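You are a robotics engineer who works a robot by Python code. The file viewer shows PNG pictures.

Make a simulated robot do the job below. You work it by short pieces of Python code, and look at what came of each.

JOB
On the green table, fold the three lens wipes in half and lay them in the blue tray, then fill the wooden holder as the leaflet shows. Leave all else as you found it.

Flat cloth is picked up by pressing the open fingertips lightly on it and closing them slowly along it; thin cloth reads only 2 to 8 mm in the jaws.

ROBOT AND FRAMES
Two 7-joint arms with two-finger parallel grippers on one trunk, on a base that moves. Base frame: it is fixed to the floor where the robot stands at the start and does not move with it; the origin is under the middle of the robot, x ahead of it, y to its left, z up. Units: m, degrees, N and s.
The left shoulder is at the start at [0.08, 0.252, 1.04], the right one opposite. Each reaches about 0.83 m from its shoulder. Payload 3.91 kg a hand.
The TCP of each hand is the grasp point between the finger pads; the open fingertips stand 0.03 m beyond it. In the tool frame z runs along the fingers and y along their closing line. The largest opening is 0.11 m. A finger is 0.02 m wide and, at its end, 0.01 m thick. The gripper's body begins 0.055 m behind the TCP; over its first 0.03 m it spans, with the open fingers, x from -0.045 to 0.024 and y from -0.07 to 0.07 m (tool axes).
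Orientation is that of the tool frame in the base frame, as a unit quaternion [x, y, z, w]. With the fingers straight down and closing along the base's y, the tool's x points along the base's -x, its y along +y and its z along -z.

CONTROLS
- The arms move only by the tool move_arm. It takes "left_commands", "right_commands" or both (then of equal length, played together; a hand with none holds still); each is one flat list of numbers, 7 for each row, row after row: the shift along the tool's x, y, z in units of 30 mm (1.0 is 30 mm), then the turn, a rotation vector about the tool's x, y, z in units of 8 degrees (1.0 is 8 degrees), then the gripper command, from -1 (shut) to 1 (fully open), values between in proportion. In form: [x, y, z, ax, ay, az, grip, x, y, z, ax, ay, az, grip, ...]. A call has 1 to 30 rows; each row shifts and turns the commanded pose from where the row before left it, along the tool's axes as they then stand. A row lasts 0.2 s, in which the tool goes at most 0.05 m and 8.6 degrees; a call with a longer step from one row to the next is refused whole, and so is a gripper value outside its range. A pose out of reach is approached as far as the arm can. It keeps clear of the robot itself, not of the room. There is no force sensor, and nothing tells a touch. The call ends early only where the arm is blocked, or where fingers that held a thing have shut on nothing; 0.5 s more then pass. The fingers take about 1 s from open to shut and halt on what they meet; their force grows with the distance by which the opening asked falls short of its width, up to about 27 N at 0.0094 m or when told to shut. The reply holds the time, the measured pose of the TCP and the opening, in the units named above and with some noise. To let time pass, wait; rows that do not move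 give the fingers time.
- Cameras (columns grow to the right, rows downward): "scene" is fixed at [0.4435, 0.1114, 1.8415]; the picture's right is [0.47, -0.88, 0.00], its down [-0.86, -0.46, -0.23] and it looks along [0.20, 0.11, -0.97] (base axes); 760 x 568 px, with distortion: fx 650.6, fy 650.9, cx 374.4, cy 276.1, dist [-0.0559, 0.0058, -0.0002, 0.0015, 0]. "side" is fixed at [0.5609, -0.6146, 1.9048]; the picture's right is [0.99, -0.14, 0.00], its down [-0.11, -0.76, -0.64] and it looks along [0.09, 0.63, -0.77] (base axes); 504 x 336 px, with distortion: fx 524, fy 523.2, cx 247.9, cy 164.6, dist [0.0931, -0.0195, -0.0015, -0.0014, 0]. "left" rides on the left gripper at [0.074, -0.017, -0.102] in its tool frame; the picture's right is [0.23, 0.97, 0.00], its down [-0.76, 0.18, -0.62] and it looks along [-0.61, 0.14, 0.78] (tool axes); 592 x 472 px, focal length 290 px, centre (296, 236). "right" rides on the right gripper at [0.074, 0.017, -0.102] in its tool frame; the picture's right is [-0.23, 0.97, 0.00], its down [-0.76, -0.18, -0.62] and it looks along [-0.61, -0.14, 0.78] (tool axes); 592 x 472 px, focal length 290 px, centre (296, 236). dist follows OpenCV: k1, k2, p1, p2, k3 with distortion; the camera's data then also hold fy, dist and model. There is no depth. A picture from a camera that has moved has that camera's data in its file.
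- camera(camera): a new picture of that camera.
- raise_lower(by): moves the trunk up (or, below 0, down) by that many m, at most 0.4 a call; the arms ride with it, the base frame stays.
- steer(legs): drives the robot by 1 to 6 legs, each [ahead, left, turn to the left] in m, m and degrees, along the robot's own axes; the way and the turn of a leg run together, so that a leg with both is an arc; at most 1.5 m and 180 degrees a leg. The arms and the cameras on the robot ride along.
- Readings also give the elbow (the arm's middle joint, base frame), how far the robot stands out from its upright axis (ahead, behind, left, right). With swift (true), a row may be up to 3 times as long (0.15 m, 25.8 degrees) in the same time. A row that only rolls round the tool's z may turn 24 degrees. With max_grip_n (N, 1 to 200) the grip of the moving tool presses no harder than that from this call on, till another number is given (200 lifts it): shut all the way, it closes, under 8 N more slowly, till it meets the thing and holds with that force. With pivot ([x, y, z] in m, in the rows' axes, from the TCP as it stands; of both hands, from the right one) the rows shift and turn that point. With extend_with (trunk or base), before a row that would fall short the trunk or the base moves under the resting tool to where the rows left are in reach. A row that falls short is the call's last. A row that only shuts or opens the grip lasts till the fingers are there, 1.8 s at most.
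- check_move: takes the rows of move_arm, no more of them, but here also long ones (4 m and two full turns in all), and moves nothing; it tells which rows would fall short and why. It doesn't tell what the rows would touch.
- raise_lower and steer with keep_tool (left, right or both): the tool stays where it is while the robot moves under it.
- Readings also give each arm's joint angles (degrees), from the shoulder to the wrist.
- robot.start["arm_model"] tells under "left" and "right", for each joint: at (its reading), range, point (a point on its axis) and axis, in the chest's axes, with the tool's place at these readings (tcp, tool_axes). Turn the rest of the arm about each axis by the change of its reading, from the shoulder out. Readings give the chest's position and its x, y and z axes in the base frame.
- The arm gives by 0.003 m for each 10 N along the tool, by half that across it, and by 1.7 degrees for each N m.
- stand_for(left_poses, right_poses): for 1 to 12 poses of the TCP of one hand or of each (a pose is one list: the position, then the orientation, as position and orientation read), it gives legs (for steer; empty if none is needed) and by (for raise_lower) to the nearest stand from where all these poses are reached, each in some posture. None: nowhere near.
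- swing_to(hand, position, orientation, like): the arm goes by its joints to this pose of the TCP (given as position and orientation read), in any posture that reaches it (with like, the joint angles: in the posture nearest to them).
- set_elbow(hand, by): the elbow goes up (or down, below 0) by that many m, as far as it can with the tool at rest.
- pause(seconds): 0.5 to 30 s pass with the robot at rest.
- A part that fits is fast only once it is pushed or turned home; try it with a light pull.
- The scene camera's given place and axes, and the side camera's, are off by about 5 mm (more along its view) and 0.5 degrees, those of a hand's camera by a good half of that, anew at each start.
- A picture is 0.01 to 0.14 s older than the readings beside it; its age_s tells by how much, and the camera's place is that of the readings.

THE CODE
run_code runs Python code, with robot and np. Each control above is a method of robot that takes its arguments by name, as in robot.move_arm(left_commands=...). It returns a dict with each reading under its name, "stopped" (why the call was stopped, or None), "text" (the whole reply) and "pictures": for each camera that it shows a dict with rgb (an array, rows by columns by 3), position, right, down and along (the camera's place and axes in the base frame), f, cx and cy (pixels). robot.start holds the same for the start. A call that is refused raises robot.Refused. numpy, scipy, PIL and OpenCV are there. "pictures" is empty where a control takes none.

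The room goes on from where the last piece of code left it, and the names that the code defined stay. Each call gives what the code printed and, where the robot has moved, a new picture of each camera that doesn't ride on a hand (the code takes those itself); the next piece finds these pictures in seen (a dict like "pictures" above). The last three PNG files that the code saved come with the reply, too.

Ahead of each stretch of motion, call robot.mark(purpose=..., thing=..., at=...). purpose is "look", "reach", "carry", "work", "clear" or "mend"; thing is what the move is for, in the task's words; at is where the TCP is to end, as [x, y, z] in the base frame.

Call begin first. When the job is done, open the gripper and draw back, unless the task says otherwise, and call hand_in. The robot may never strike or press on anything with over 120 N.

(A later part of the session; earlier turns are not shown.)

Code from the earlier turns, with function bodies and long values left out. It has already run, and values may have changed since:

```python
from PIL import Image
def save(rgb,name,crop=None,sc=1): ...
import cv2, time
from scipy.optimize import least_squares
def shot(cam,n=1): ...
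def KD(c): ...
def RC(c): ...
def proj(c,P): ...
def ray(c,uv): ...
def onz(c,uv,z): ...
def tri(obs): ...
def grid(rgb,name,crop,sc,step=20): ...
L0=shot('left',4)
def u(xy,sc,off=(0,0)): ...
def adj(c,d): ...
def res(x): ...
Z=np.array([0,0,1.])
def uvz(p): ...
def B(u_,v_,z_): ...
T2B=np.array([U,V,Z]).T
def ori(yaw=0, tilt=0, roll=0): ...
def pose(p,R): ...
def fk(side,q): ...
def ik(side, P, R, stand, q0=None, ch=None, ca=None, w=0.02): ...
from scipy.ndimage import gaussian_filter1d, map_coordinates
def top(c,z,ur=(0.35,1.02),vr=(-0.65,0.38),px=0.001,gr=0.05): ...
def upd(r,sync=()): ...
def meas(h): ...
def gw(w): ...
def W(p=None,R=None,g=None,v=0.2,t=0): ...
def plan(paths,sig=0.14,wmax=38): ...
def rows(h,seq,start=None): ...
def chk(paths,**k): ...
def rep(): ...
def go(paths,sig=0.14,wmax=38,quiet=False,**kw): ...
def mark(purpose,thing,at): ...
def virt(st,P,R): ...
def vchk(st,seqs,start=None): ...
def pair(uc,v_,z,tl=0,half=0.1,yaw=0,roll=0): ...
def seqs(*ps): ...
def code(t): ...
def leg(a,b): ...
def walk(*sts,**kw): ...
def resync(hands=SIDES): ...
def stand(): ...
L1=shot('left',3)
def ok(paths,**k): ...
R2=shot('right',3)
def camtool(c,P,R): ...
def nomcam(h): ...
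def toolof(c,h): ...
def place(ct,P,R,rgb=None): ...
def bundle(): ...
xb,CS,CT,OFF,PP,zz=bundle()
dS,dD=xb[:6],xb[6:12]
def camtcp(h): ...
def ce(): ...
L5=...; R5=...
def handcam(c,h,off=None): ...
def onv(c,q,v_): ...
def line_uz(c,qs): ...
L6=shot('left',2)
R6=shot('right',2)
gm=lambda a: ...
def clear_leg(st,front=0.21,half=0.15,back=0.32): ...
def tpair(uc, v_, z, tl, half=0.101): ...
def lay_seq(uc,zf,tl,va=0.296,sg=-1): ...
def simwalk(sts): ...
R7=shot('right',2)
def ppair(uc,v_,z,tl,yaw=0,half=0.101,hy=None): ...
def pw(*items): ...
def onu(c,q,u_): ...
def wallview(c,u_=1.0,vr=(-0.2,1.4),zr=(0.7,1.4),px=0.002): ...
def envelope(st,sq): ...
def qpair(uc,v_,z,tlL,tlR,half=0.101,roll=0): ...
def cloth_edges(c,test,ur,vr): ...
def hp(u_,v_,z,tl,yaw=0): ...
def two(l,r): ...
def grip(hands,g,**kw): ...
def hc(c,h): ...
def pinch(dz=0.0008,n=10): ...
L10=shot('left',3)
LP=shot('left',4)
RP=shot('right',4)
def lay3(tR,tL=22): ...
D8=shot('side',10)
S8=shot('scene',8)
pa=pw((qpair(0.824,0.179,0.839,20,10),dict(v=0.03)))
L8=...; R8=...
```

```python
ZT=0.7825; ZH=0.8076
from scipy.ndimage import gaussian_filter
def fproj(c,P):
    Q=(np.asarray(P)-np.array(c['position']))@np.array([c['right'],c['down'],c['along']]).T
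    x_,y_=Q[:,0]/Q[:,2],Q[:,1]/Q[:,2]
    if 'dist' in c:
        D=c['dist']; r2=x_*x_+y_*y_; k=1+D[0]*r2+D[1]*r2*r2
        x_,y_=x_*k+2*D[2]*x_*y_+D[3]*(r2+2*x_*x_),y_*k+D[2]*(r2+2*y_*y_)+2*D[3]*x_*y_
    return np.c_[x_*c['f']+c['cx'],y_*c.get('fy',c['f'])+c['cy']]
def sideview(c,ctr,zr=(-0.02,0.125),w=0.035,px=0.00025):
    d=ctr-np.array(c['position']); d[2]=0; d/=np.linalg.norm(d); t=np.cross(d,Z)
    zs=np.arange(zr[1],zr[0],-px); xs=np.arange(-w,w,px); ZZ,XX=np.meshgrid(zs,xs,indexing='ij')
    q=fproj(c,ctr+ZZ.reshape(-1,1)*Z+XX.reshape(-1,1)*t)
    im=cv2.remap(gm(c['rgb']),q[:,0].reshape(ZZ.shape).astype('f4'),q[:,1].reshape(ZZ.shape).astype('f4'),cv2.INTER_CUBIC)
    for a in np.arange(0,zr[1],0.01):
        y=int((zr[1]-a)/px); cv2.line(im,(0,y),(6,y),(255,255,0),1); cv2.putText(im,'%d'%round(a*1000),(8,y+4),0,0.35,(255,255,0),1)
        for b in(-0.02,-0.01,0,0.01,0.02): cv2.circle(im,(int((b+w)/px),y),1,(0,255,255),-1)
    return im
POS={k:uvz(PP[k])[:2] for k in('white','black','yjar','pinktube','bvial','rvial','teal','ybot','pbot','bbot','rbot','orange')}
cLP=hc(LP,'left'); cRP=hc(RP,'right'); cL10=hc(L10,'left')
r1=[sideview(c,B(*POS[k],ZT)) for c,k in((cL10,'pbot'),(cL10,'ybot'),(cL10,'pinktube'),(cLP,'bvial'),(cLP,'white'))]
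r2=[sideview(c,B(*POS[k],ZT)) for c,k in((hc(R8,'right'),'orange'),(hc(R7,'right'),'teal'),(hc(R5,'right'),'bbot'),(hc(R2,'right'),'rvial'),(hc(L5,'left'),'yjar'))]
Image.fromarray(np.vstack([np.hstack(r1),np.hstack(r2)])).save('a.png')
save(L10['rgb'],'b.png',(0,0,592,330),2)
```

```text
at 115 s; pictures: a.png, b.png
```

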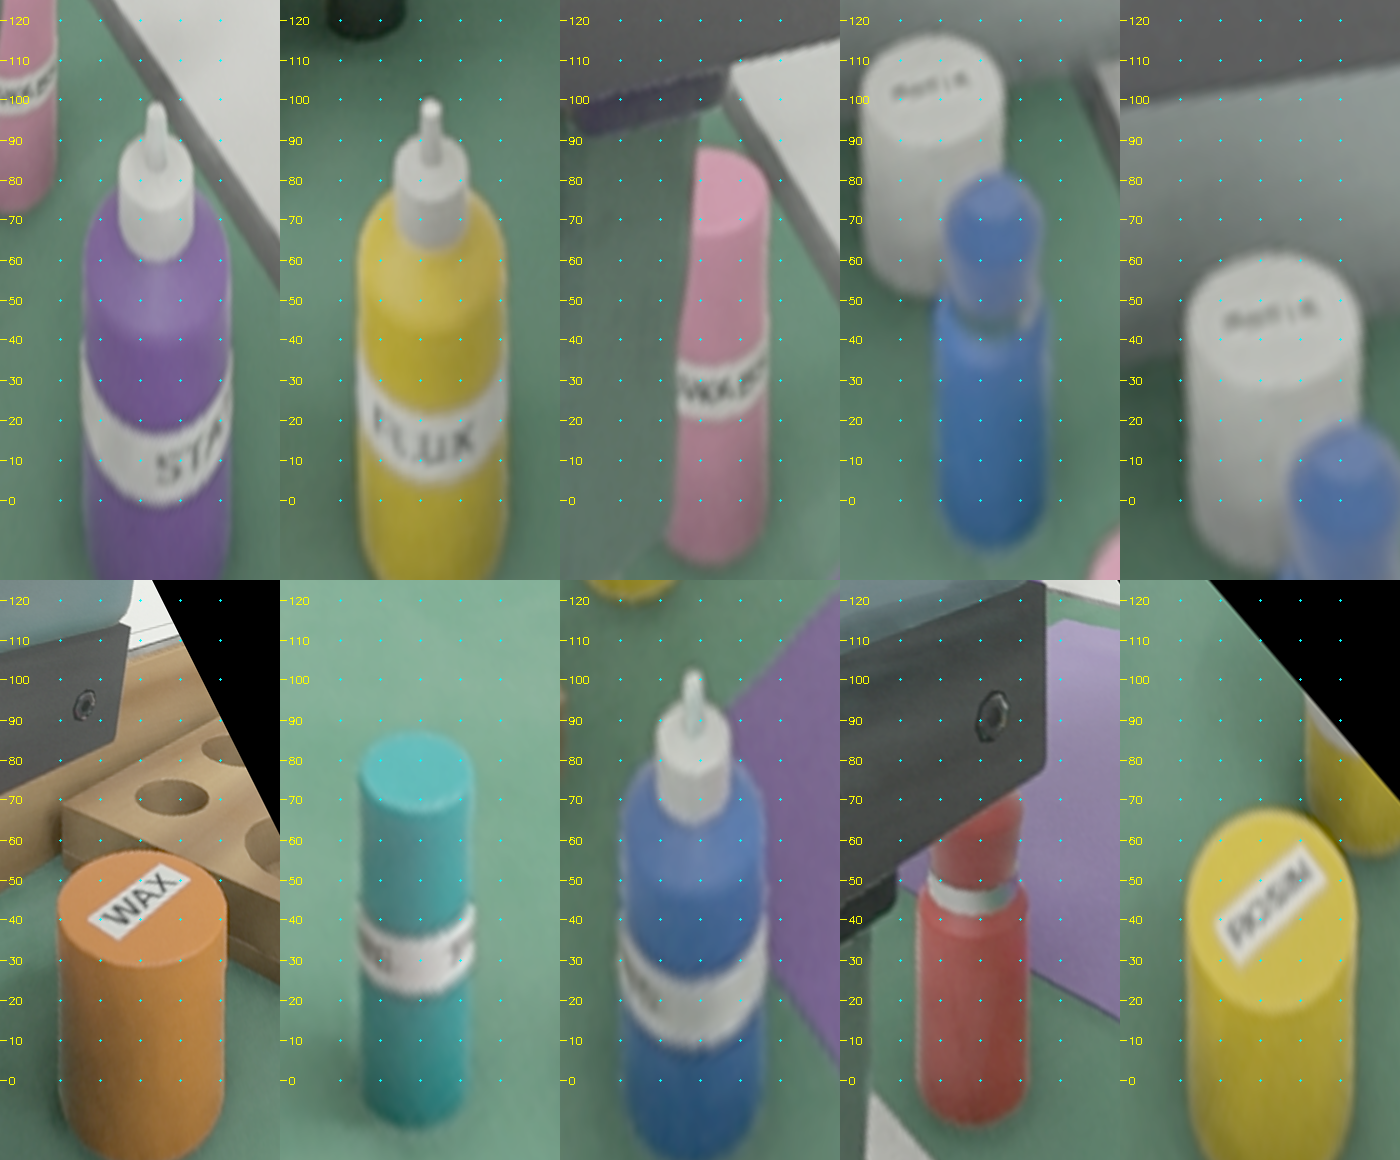

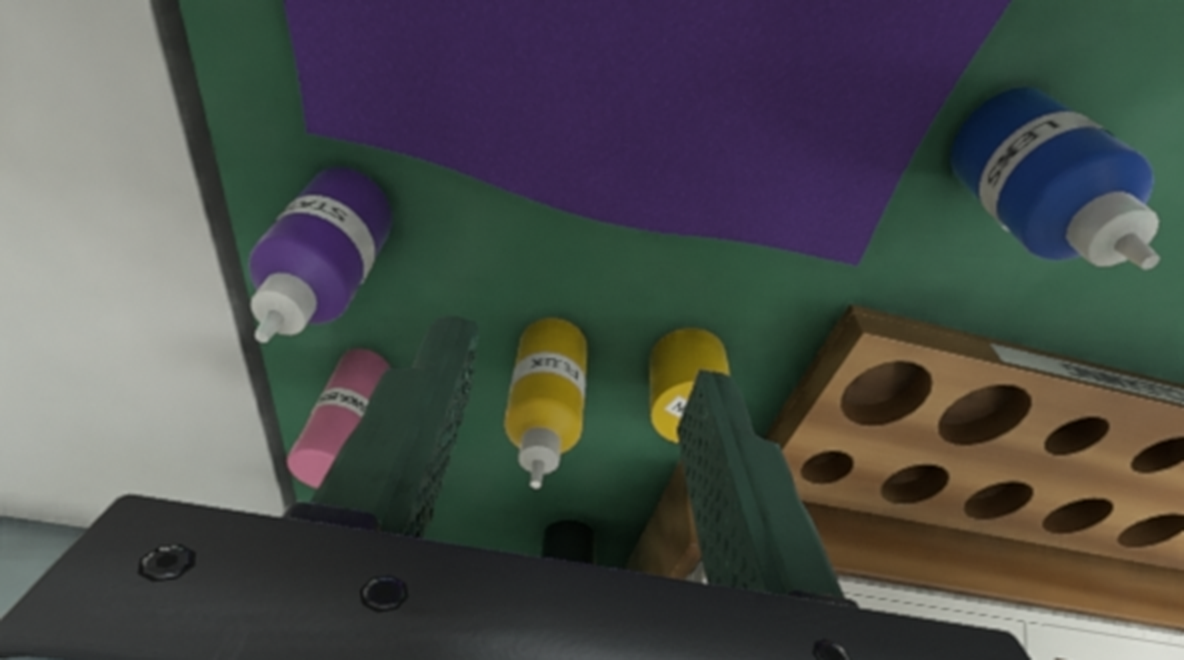

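```python
HOLE={}
for j in range(6):
    HOLE['B%d'%(j+1)]=np.array([0.029,0.145-0.058*j]); HOLE['F%d'%(j+1)]=np.array([-0.029,0.145-0.058*j])
HT={'B1':'tube','B2':'bot','B3':'bot','B4':'bot','B5':'bot','B6':'tube','F1':'jar','F2':'jar','F3':'vial','F4':'vial','F5':'jar','F6':'jar'}
HR={'tube':0.015,'bot':0.019,'jar':0.0215,'vial':0.0148}
HP=np.array([0.7325,-0.1468,0.0,ZH])
def holepos(k,hp_):
    a=hp_[2]; p=HOLE[k]; return np.array([hp_[0]+p[0]*np.cos(a)-p[1]*np.sin(a),hp_[1]+p[0]*np.sin(a)+p[1]*np.cos(a),hp_[3]])
def gripmask(h,w,extra=None):
    ct=CT[h]; m=np.zeros((472,592),np.uint8)
    def hull(P): cv2.fillConvexPoly(m,cv2.convexHull(fproj(ct,np.array(P)).round().astype(np.int32)),1)
    for sg in(1,-1):
        hull([[x_,sg*(w/2+y_),z_] for x_ in(-0.0105,0.0105) for y_ in(0,0.011) for z_ in(0.031,0.0)])
        hull([[x_,sg*(w/2+y_),z_] for x_ in(-0.0105,0.0105) for y_ in(0,0.019) for z_ in(0.006,-0.06)])
    poly={'left':[(0,305),(62,245),(505,312),(555,385),(592,440),(592,472),(0,472)],'right':[(0,455),(40,400),(87,325),(530,257),(592,320),(592,472),(0,472)]}[h]
    cv2.fillPoly(m,[np.array(poly,np.int32)],1)
    if extra is not None: hull(extra)
    return cv2.dilate(m,np.ones((7,7),np.uint8))>0
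def edges(img,q,n,rad,mask=None,sign=None):
    ts=np.arange(-rad,rad+0.01,0.25); X=q[:,0,None]+n[:,0,None]*ts; Y=q[:,1,None]+n[:,1,None]*ts
    I=np.stack([map_coordinates(img[...,k],[Y,X],order=1,mode='nearest') for k in range(3)],-1)
    G=np.gradient(I,axis=1)*4
    g=np.linalg.norm(G,axis=-1) if sign is None else (G@np.array(sign))
    i=g.argmax(1); val=g.max(1); okk=(i>0)&(i<len(ts)-1)
    ii=np.clip(i,1,len(ts)-2); rr=np.arange(len(i)); a,b,c_=g[rr,ii-1],g[rr,ii],g[rr,ii+1]
    # centroid of the peak
    wgt=np.clip(g-0.6*val[:,None],0,None)*(abs(ts[None]-ts[i][:,None])<=1.5); t=(wgt*ts).sum(1)/np.maximum(wgt.sum(1),1e-9)
    okk&=(X.min(1)>1)&(X.max(1)<img.shape[1]-2)&(Y.min(1)>1)&(Y.max(1)<img.shape[0]-2)
    if mask is not None: okk&=~mask[np.clip(q[:,1].round().astype(int),0,img.shape[0]-1),np.clip(q[:,0].round().astype(int),0,img.shape[1]-1)]
    return q+n*t[:,None],val,okk
def efit(c,model,x0,prior,mask=None,rads=(6,3,2),sign=None,thr=2.0,draw=None,sig=0.5):
    img=gaussian_filter(c['rgb'].astype(float),(0.6,0.6,0)); x=np.array(x0,float); prior=np.array(prior,float); x00=x.copy()
    for rad in rads:
        P,Tn=model(x); q=fproj(c,P); t=fproj(c,P+Tn*1e-4)-q; t/=np.linalg.norm(t,axis=1,keepdims=True); n=np.c_[t[:,1],-t[:,0]]
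        e,val,okk=edges(img,q,n,rad,mask,sign); okk&=val>thr
        def f(d):
            xx=x00+d*prior; return np.r_[(((fproj(c,model(xx)[0])-e)*n).sum(1))[okk]/sig/2,d]
        def rho(z):
            N=okk.sum(); r0=np.array([z,np.ones_like(z),np.zeros_like(z)]); s2=(0.5 if rad<=3 else 1.5)**2
            r0[0,:N]=s2*np.log1p(z[:N]/s2); r0[1,:N]=1/(1+z[:N]/s2); r0[2,:N]=-1/s2/(1+z[:N]/s2)**2; return r0
        so=least_squares(f,(x-x00)/prior,loss=rho); x=x00+so.x*prior
    rs=so.fun[:okk.sum()]*sig*2; inl=abs(rs)<0.8
    sd=np.sqrt(np.diag(np.linalg.pinv(so.jac.T@so.jac)))*prior
    if draw is not None:
        im,sc,o=draw
        for p in fproj(c,model(x)[0]): cv2.circle(im,tuple(int(a) for a in (p+0.5-o)*sc),1,(0,255,255),-1)
        for p in e[okk][~inl]: cv2.circle(im,tuple(int(a) for a in (p+0.5-o)*sc),1,(255,0,0),-1)
    return x,dict(n=int(okk.sum()),inl=int(inl.sum()),rms=round(float(np.sqrt(np.mean(rs[inl]**2))),2) if inl.any() else None,sd=(sd*1000).round(2))
ANG=np.linspace(0,2*np.pi,48,endpoint=False); CI=np.c_[np.cos(ANG),np.sin(ANG),0*ANG]; TA=np.c_[-np.sin(ANG),np.cos(ANG),0*ANG]
def holemodel(keys,free_r=False):
    def m(x):
        rr=dict(zip(('tube','bot','jar','vial'),x[4:8])) if free_r else HR
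        return np.vstack([(holepos(k,x)+CI*rr[HT[k]]) for k in keys])@T2B.T,np.vstack([TA]*len(keys))@T2B.T
    return m
def canvas(c,sc=2.5,crop=(0,0,592,330)):
    return (np.array(Image.fromarray(gm(c['rgb'])).crop(crop).resize((int((crop[2]-crop[0])*sc),int((crop[3]-crop[1])*sc)),Image.BICUBIC)),sc,np.array(crop[:2]))
for nm,c,h,w in (('L0',L0,'left',0.11),('L1',L1,'left',0.11),('L5',L5,'left',0.003),('LP',LP,'left',0.003),('L10',L10,'left',0.055),('RP',RP,'right',0.003),('R6',R6,'right',0.003),('L6',L6,'left',0.003)):
    cv_=canvas(c)
    x_,info=efit(hc(c,h),holemodel(list(HOLE),True),np.r_[HP,0.015,0.019,0.0215,0.0148],[0.005,0.005,0.02,0.004]+[0.002]*4,gripmask(h,w),draw=cv_)
    print(nm,x_[:4],(x_[4:]*2000).round(1),info)
    if nm in('L5','RP'): Image.fromarray(cv_[0]).save(nm+'.png')
```

```text
L0 [ 0.7326 -0.1481 -0.0041  0.8081] [29.4 37.4 43.6 29.7] {'n': 510, 'inl': 510, 'rms': 0.14, 'sd': array([0.21, 0.09, 0.94, 0.27, 0.16, 0.15, 0.11, 0.15])}
L1 [ 0.7329 -0.1476 -0.0042  0.8075] [29.5 37.6 43.6 29.7] {'n': 426, 'inl': 426, 'rms': 0.11, 'sd': array([0.23, 0.11, 1.24, 0.38, 0.2 , 0.11, 0.13, 0.14])}
L5 [ 0.7324 -0.1477 -0.0039  0.8073] [29.5 37.5 43.6 29.5] {'n': 487, 'inl': 477, 'rms': 0.14, 'sd': array([0.13, 0.09, 0.8 , 0.27, 0.15, 0.13, 0.09, 0.15])}
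LP [ 0.7336 -0.1475 -0.0032  0.8058] [29.  37.  43.5 29.2] {'n': 529, 'inl': 529, 'rms': 0.17, 'sd': array([0.22, 0.35, 1.05, 0.4 , 0.2 , 0.13, 0.13, 0.16])}
L10 [ 0.7334 -0.1473 -0.0038  0.8059] [29.  37.2 43.7 29.3] {'n': 383, 'inl': 383, 'rms': 0.19, 'sd': array([0.36, 0.5 , 1.49, 0.44, 0.36, 0.14, 0.14, 0.19])}
RP [ 0.7349 -0.1464  0.0017  0.8078] [29.3 37.1 43.4 29.3] {'n': 458, 'inl': 458, 'rms': 0.16, 'sd': array([0.62, 0.43, 1.89, 0.54, 0.36, 0.16, 0.19, 0.2 ])}
R6 [ 0.7332 -0.1445 -0.0009  0.8091] [29.4 37.4 43.5 29.5] {'n': 472, 'inl': 472, 'rms': 0.14, 'sd': array([0.42, 0.45, 1.51, 0.5 , 0.32, 0.16, 0.16, 0.19])}
L6 [ 0.7317 -0.1473 -0.005   0.8069] [29.8 37.8 43.7 29.6] {'n': 222, 'inl': 222, 'rms': 0.18, 'sd': array([0.18, 0.27, 1.59, 0.56, 0.16, 0.09, 0.18, 2.  ])}
at 115 s; pictures: L5.png, RP.png
```

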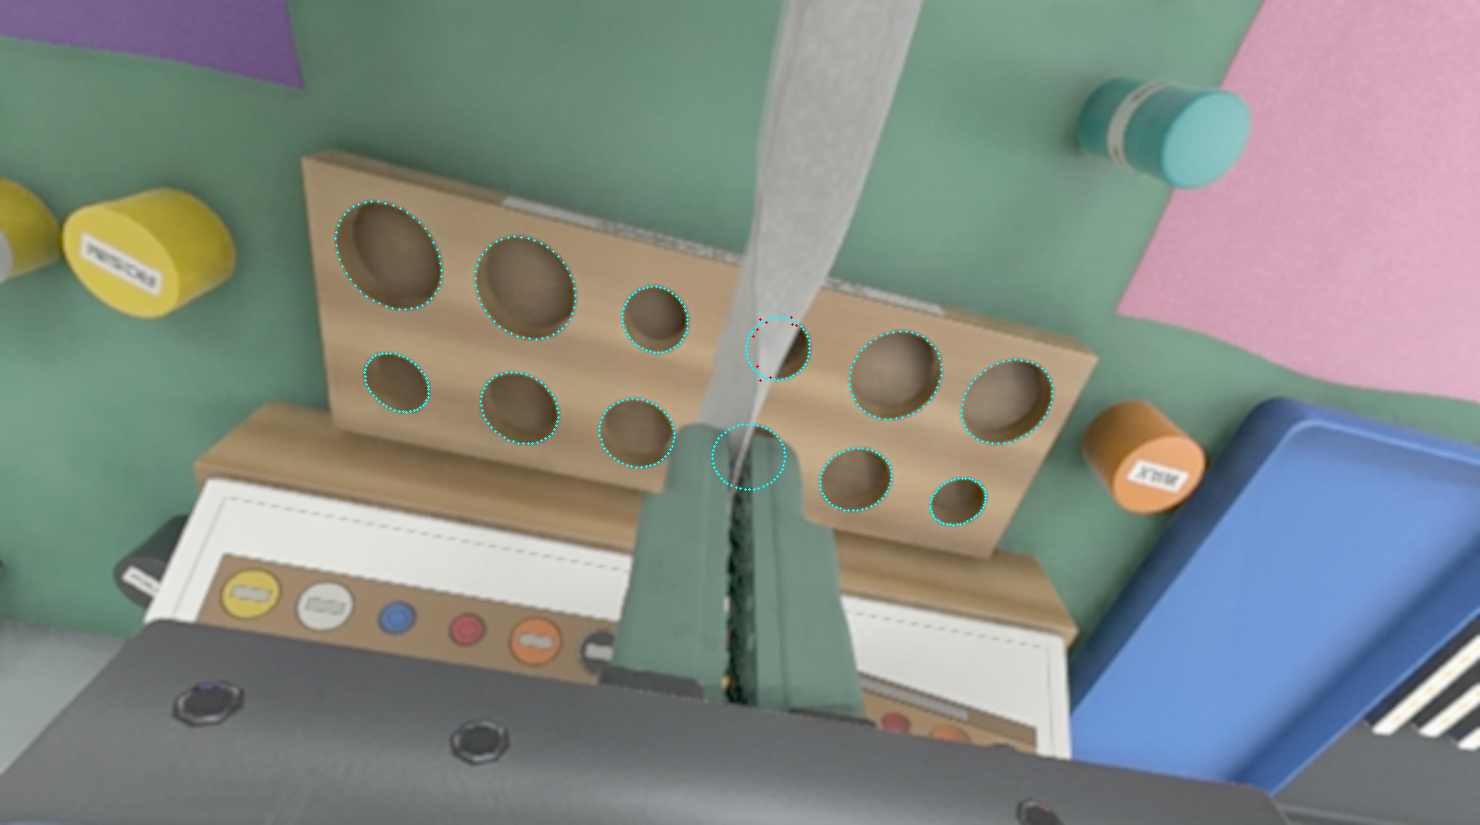

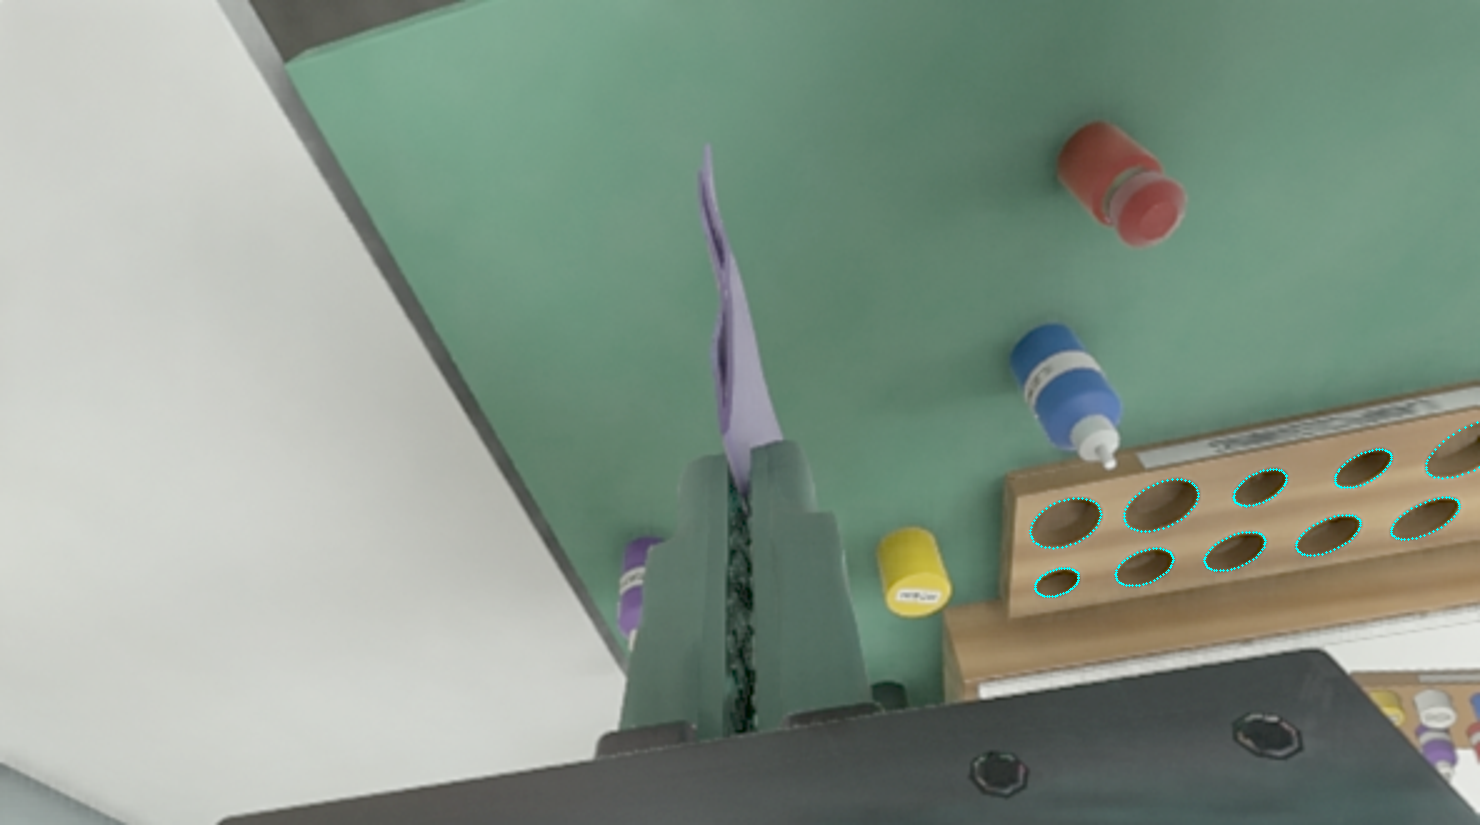

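```python
HR={'tube':0.01475,'bot':0.01875,'jar':0.0218,'vial':0.01475}
KIND=dict(white='jar',black='jar',yjar='jar',orange='jar',pinktube='tube',teal='tube',bvial='vial',rvial='vial',ybot='bot',pbot='bot',bbot='bot',rbot='bot')
DIM={'jar':dict(r=0.0203,rt=0.021,h=0.043),'tube':dict(r=0.0133,rt=0.014,h=0.077),'vial':dict(r=0.0137,rt=0.0115,h=0.066),'bot':dict(r=0.018,rt=0.009,h=0.084)}
SEG={'jar':[('r',0.003,0.028),('rt',0.034,0.042)],'tube':[('r',0.003,0.028),('rt',0.052,0.075)],'vial':[('r',0.003,0.044)],'bot':[('r',0.003,0.024),('r',0.044,0.059)]}
def itempts(kind,base,axis,campos,D=None,topc=True):
    D=D or DIM[kind]; e1=campos-base; e1=e1-axis*(e1@axis); d=np.linalg.norm(e1); e1/=d; e2=np.cross(axis,e1); P=[];T=[]
    for key,z0,z1 in SEG[kind]:
        r=D[key]; a=np.arccos(min(r/d,0.99)); zs=np.arange(z0,z1,0.0015)
        for sg in(1,-1):
            P.append(base+r*(np.cos(a)*e1+sg*np.sin(a)*e2)+zs[:,None]*axis); T.append(np.tile(axis*sg,(len(zs),1)))
    a=np.linspace(-1.15,1.15,24)[:,None]; P.append(base+D['r']*(np.cos(a)*e1+np.sin(a)*e2)); T.append(-np.sin(a)*e1+np.cos(a)*e2)
    if topc and kind!='vial':
        a=np.linspace(np.pi-1.5,np.pi+1.5,24)[:,None] if kind!='bot' else ANG[::2,None]
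        if kind!='bot': a=np.vstack([a,np.linspace(-1.2,1.2,12)[:,None]])
        P.append(base+D['h']*axis+D['rt']*(np.cos(a)*e1+np.sin(a)*e2)); T.append(-np.sin(a)*e1+np.cos(a)*e2)
    return np.vstack(P),np.vstack(T)
def fititem(c,name,mask=None,free=False,draw=None,p0=None,zt=None,rads=(7,4,2),zp=0.0007):
    kind=KIND[name]; D=DIM[kind]; cp=np.array(c['position']); zt=ZT if zt is None else zt
    p0=POS[name] if p0 is None else p0
    if free:
        m=lambda x:itempts(kind,B(*x[:3]),Z,cp,dict(r=x[3],rt=x[4],h=x[5]))
        return efit(c,m,np.r_[p0,zt,D['r'],D['rt'],D['h']],[0.005,0.005,0.0003,0.001,0.001,0.003],mask,rads=rads,draw=draw)
    return efit(c,lambda x:itempts(kind,B(*x[:3]),Z,cp),np.r_[p0,zt],[0.005,0.005,zp],mask,rads=rads,draw=draw)
for nm,c,h,w,items,zt in (('L0',L0,'left',0.11,('bbot','rvial','teal'),0.7831),('L5',L5,'left',0.003,('yjar','teal','orange'),0.7823),('LP',LP,'left',0.003,('pbot','ybot','yjar','pinktube','bvial','bbot'),0.781),('L10',L10,'left',0.055,('pbot','ybot','bbot'),0.781),('RP',RP,'right',0.003,('rvial','bbot','yjar'),0.7828),('R6',R6,'right',0.003,('rbot','teal'),0.784),('R8',R8,'right',0.003,('orange',),0.7835)):
    cv_=canvas(c)
    for it in items:
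        x_,info=fititem(hc(c,h),it,gripmask(h,w),True,cv_,zt=zt,rads=(5,3,2)); print(nm,it,x_[:3],(x_[3:5]*2000).round(1),round(x_[5]*1000,1),info)
    if nm in('LP','L10','R8'): Image.fromarray(cv_[0]).save(nm+'.png')
```

```text
L0 bbot [ 0.5906 -0.3084  0.7831] [36.6 18.3] 82.6 {'n': 91, 'inl': 86, 'rms': 0.26, 'sd': array([0.31, 0.42, 0.3 , 0.23, 0.3 , 0.89])}
L0 rvial [ 0.4928 -0.2946  0.7831] [28.3 23. ] 66.0 {'n': 80, 'inl': 80, 'rms': 0.18, 'sd': array([0.12, 0.38, 0.3 , 0.15, 1.  , 3.  ])}
L0 teal [ 0.5862 -0.0045  0.7831] [29.3 27.1] 76.3 {'n': 76, 'inl': 69, 'rms': 0.3, 'sd': array([0.34, 0.59, 0.3 , 0.36, 0.22, 1.04])}
L5 yjar [ 0.7241 -0.3922  0.7823] [41.5 42.3] 43.6 {'n': 106, 'inl': 105, 'rms': 0.18, 'sd': array([0.27, 0.4 , 0.3 , 0.18, 0.19, 0.6 ])}
L5 teal [ 0.5859 -0.0054  0.7823] [26.7 26.5] 79.3 {'n': 111, 'inl': 91, 'rms': 0.3, 'sd': array([0.14, 0.48, 0.3 , 0.22, 0.18, 0.95])}
L5 orange [0.7156 0.0788 0.7823] [40.9 42.2] 43.8 {'n': 105, 'inl': 104, 'rms': 0.23, 'sd': array([0.33, 0.54, 0.3 , 0.25, 0.23, 0.79])}
LP pbot [ 0.6839 -0.567   0.781 ] [36.8 18.4] 82.7 {'n': 89, 'inl': 82, 'rms': 0.25, 'sd': array([0.39, 0.3 , 0.3 , 0.22, 0.23, 0.93])}
LP ybot [ 0.7353 -0.4646  0.781 ] [36.  17.2] 83.8 {'n': 85, 'inl': 73, 'rms': 0.32, 'sd': array([0.64, 0.35, 0.3 , 0.4 , 0.43, 1.17])}
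LP yjar [ 0.7259 -0.3907  0.781 ] [41.5 42.7] 43.3 {'n': 95, 'inl': 87, 'rms': 0.18, 'sd': array([0.56, 0.29, 0.3 , 0.32, 0.22, 1.07])}
LP pinktube [ 0.7774 -0.566   0.781 ] [28.3 29.3] 77.2 {'n': 125, 'inl': 123, 'rms': 0.15, 'sd': array([0.5 , 0.25, 0.3 , 0.24, 0.17, 0.72])}
LP bvial [ 0.8762 -0.5611  0.781 ] [28.2 23. ] 66.0 {'n': 80, 'inl': 80, 'rms': 0.25, 'sd': array([0.67, 0.34, 0.3 , 0.27, 1.  , 3.  ])}
LP bbot [ 0.5903 -0.3076  0.781 ] [35.  17.8] 85.9 {'n': 70, 'inl': 60, 'rms': 0.31, 'sd': array([0.2 , 0.49, 0.3 , 0.23, 0.19, 0.96])}
L10 pbot [ 0.6839 -0.5672  0.781 ] [37.  18.5] 83.7 {'n': 89, 'inl': 84, 'rms': 0.25, 'sd': array([0.38, 0.25, 0.3 , 0.16, 0.2 , 0.55])}
L10 ybot [ 0.7359 -0.464   0.781 ] [37.  18.5] 84.3 {'n': 95, 'inl': 94, 'rms': 0.21, 'sd': array([0.5 , 0.15, 0.3 , 0.19, 0.29, 0.58])}
L10 bbot [ 0.5903 -0.3074  0.781 ] [34.8 17.8] 85.5 {'n': 87, 'inl': 69, 'rms': 0.25, 'sd': array([0.15, 0.37, 0.3 , 0.15, 0.26, 0.48])}
RP rvial [ 0.495  -0.2936  0.7828] [27.3 23. ] 66.0 {'n': 80, 'inl': 78, 'rms': 0.33, 'sd': array([0.35, 0.36, 0.3 , 0.18, 1.  , 3.  ])}
RP bbot [ 0.5928 -0.3063  0.7828] [34.5 18.1] 84.5 {'n': 91, 'inl': 86, 'rms': 0.27, 'sd': array([0.53, 0.34, 0.3 , 0.25, 0.36, 0.8 ])}
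RP yjar [ 0.729  -0.3896  0.7828] [41.1 42.6] 43.7 {'n': 73, 'inl': 73, 'rms': 0.13, 'sd': array([0.95, 0.41, 0.3 , 0.56, 0.44, 0.89])}
R6 rbot [ 0.4946 -0.0029  0.784 ] [37.8 17.9] 81.6 {'n': 82, 'inl': 54, 'rms': 0.35, 'sd': array([0.27, 0.49, 0.3 , 0.31, 0.5 , 1.59])}
R6 teal [ 0.5867 -0.0027  0.784 ] [28.2 28.5] 76.4 {'n': 117, 'inl': 105, 'rms': 0.3, 'sd': array([0.4 , 0.44, 0.3 , 0.29, 0.21, 1.06])}
R8 orange [0.7156 0.0788 0.7835] [41.2 42.2] 43.6 {'n': 105, 'inl': 101, 'rms': 0.25, 'sd': array([0.27, 0.33, 0.3 , 0.14, 0.15, 0.27])}
at 115 s; pictures: LP.png, L10.png, R8.png
```

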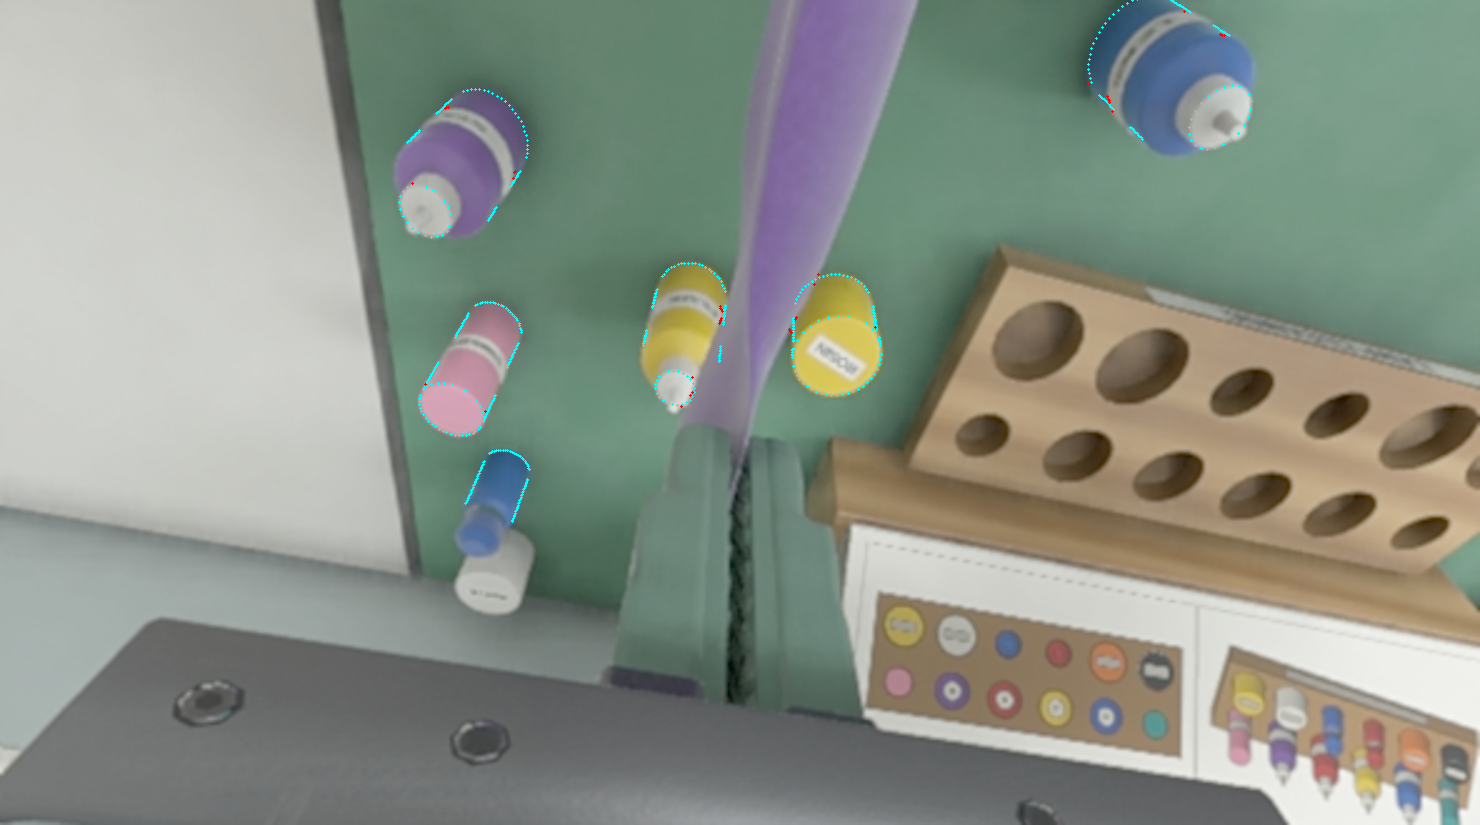

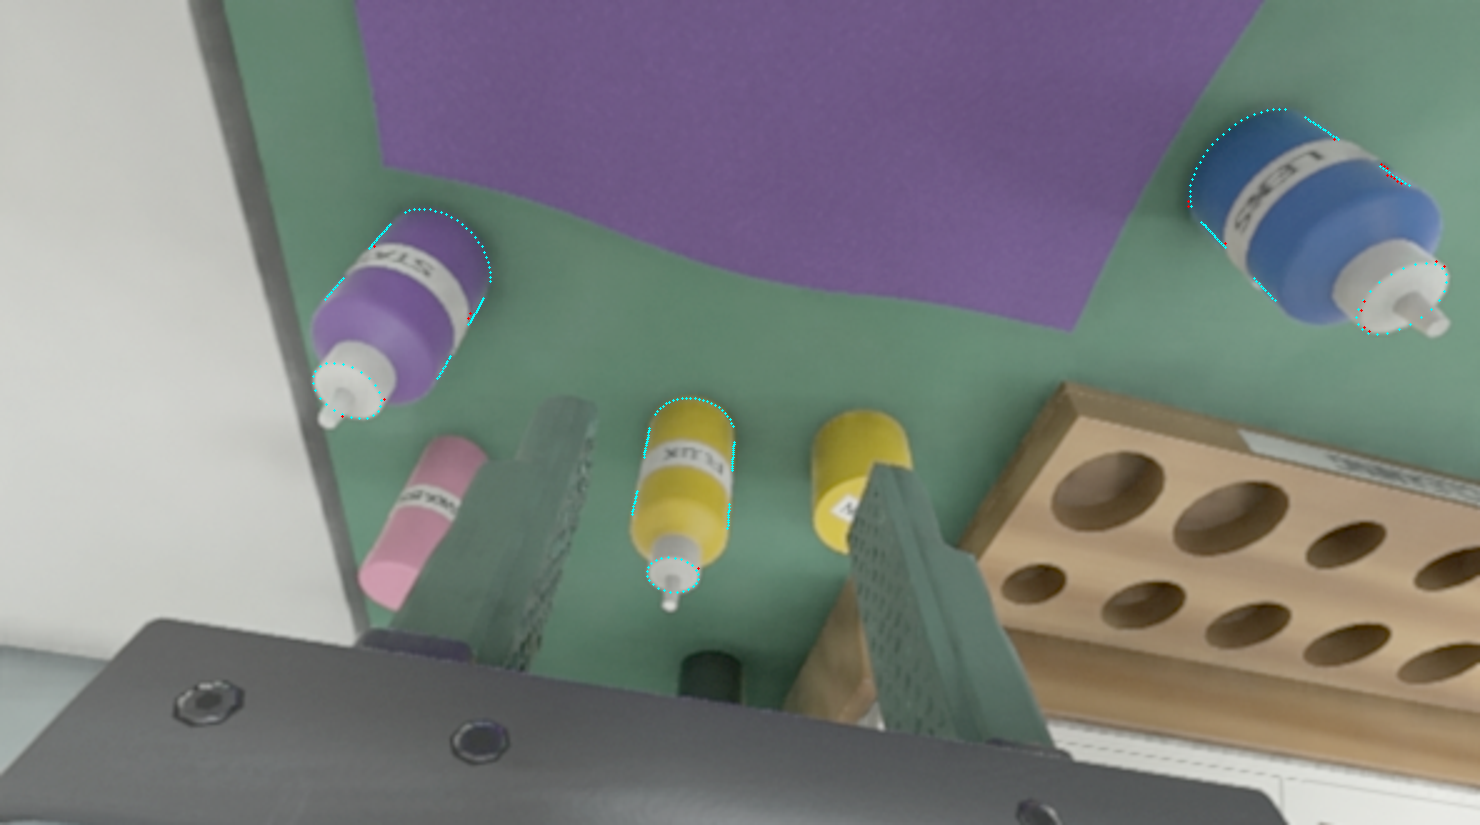

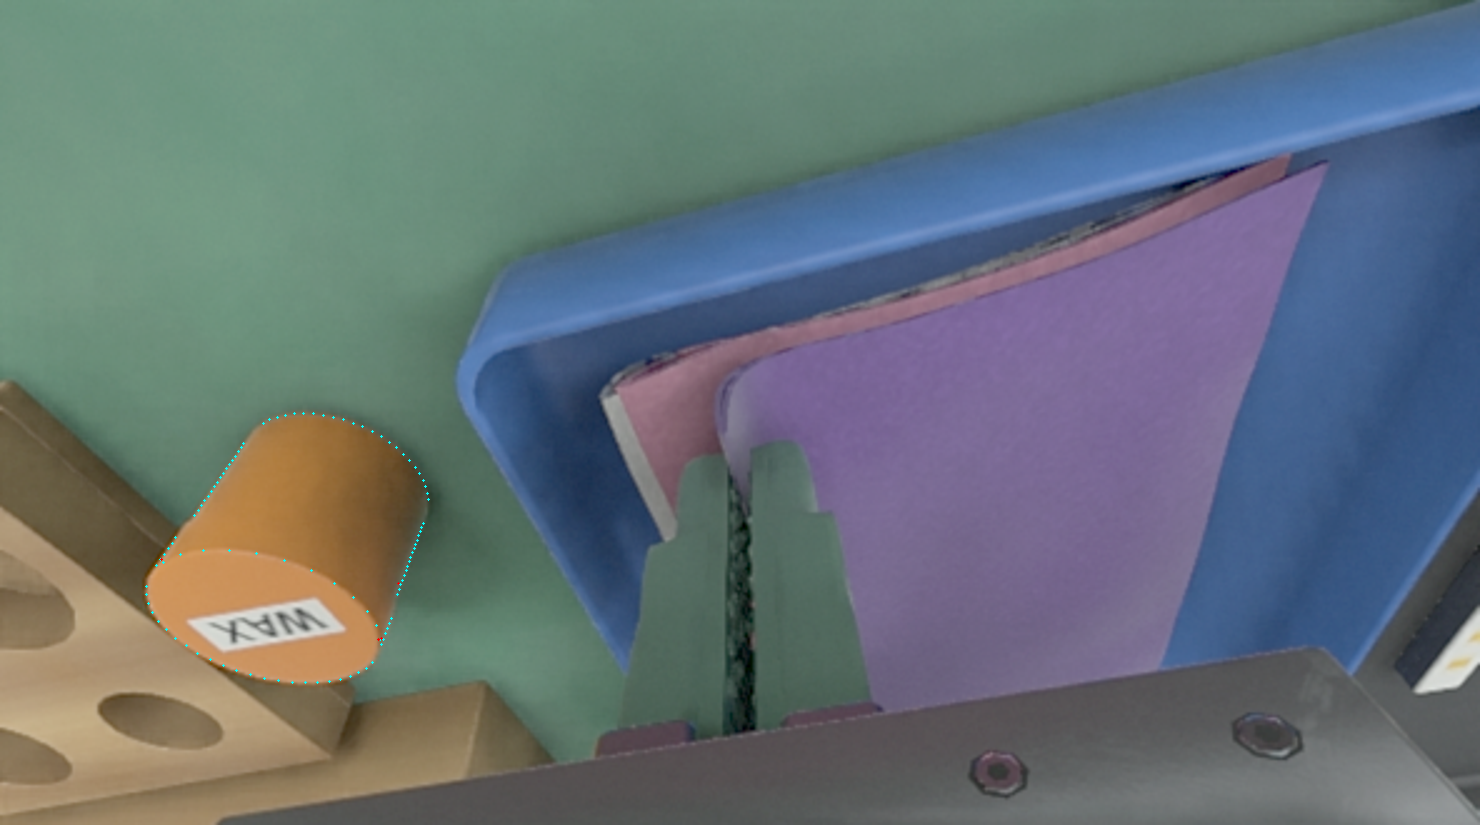

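```python
DIM={'jar':dict(r=0.0206,rt=0.0211,h=0.0436),'tube':dict(r=0.014,rt=0.0142,h=0.077),'vial':dict(r=0.014,rt=0.0115,h=0.066),'bot':dict(r=0.0181,rt=0.009,h=0.084)}
c=hc(L6,'left'); hp6=np.array([0.7317,-0.1473,-0.005,0.8069])
def drawdepth(c,hp_,crop,sc,name):
    im=np.array(Image.fromarray(c['rgb']).crop(crop).resize(((crop[2]-crop[0])*sc,(crop[3]-crop[1])*sc),Image.BICUBIC)).astype(float)
    im=(255*(np.clip(im/140,0,1))**0.6).astype(np.uint8)
    for k in HOLE:
        for d,col in((0.012,(255,0,0)),(0.016,(0,255,0)),(0.020,(0,0,255)),(0.024,(255,255,0))):
            for p in fproj(c,(holepos(k,hp_)+CI[::3]*HR[HT[k]]-Z*d)@T2B.T): cv2.circle(im,tuple(int(a) for a in (p+0.5-crop[:2])*sc),1,col,-1)
    Image.fromarray(im).save(name)
drawdepth(hc(L5,'left'),np.array([0.7324,-0.1477,-0.0039,0.8073]),(120,60,280,200),9,'a.png')
drawdepth(hc(L1,'left'),np.array([0.7329,-0.1476,-0.0042,0.8075]),(190,120,390,240),7,'b.png')
def onx(ct,q,x_):
    d=ray(ct,q)[0]; o=np.array(ct['position']); return o+d*(x_-o[0])/d[0]
for q in((707,336),(740,330),(757,345),(773,384),(797,384),(825,440),(878,533)): print(onx(CT['right'],u(q,2),0.0095)-[0,0.02775+0.0009,0])
```

```text
[0.0095 0.0002 0.0303]
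[0.0095 0.0081 0.0298]
[0.0095 0.0101 0.0208]
[0.0095 0.0096 0.0033]
[0.0095 0.0139 0.0016]
[ 0.0095  0.0135 -0.0178]
[ 0.0095  0.0139 -0.041 ]
at 115 s; pictures: a.png, b.png
```

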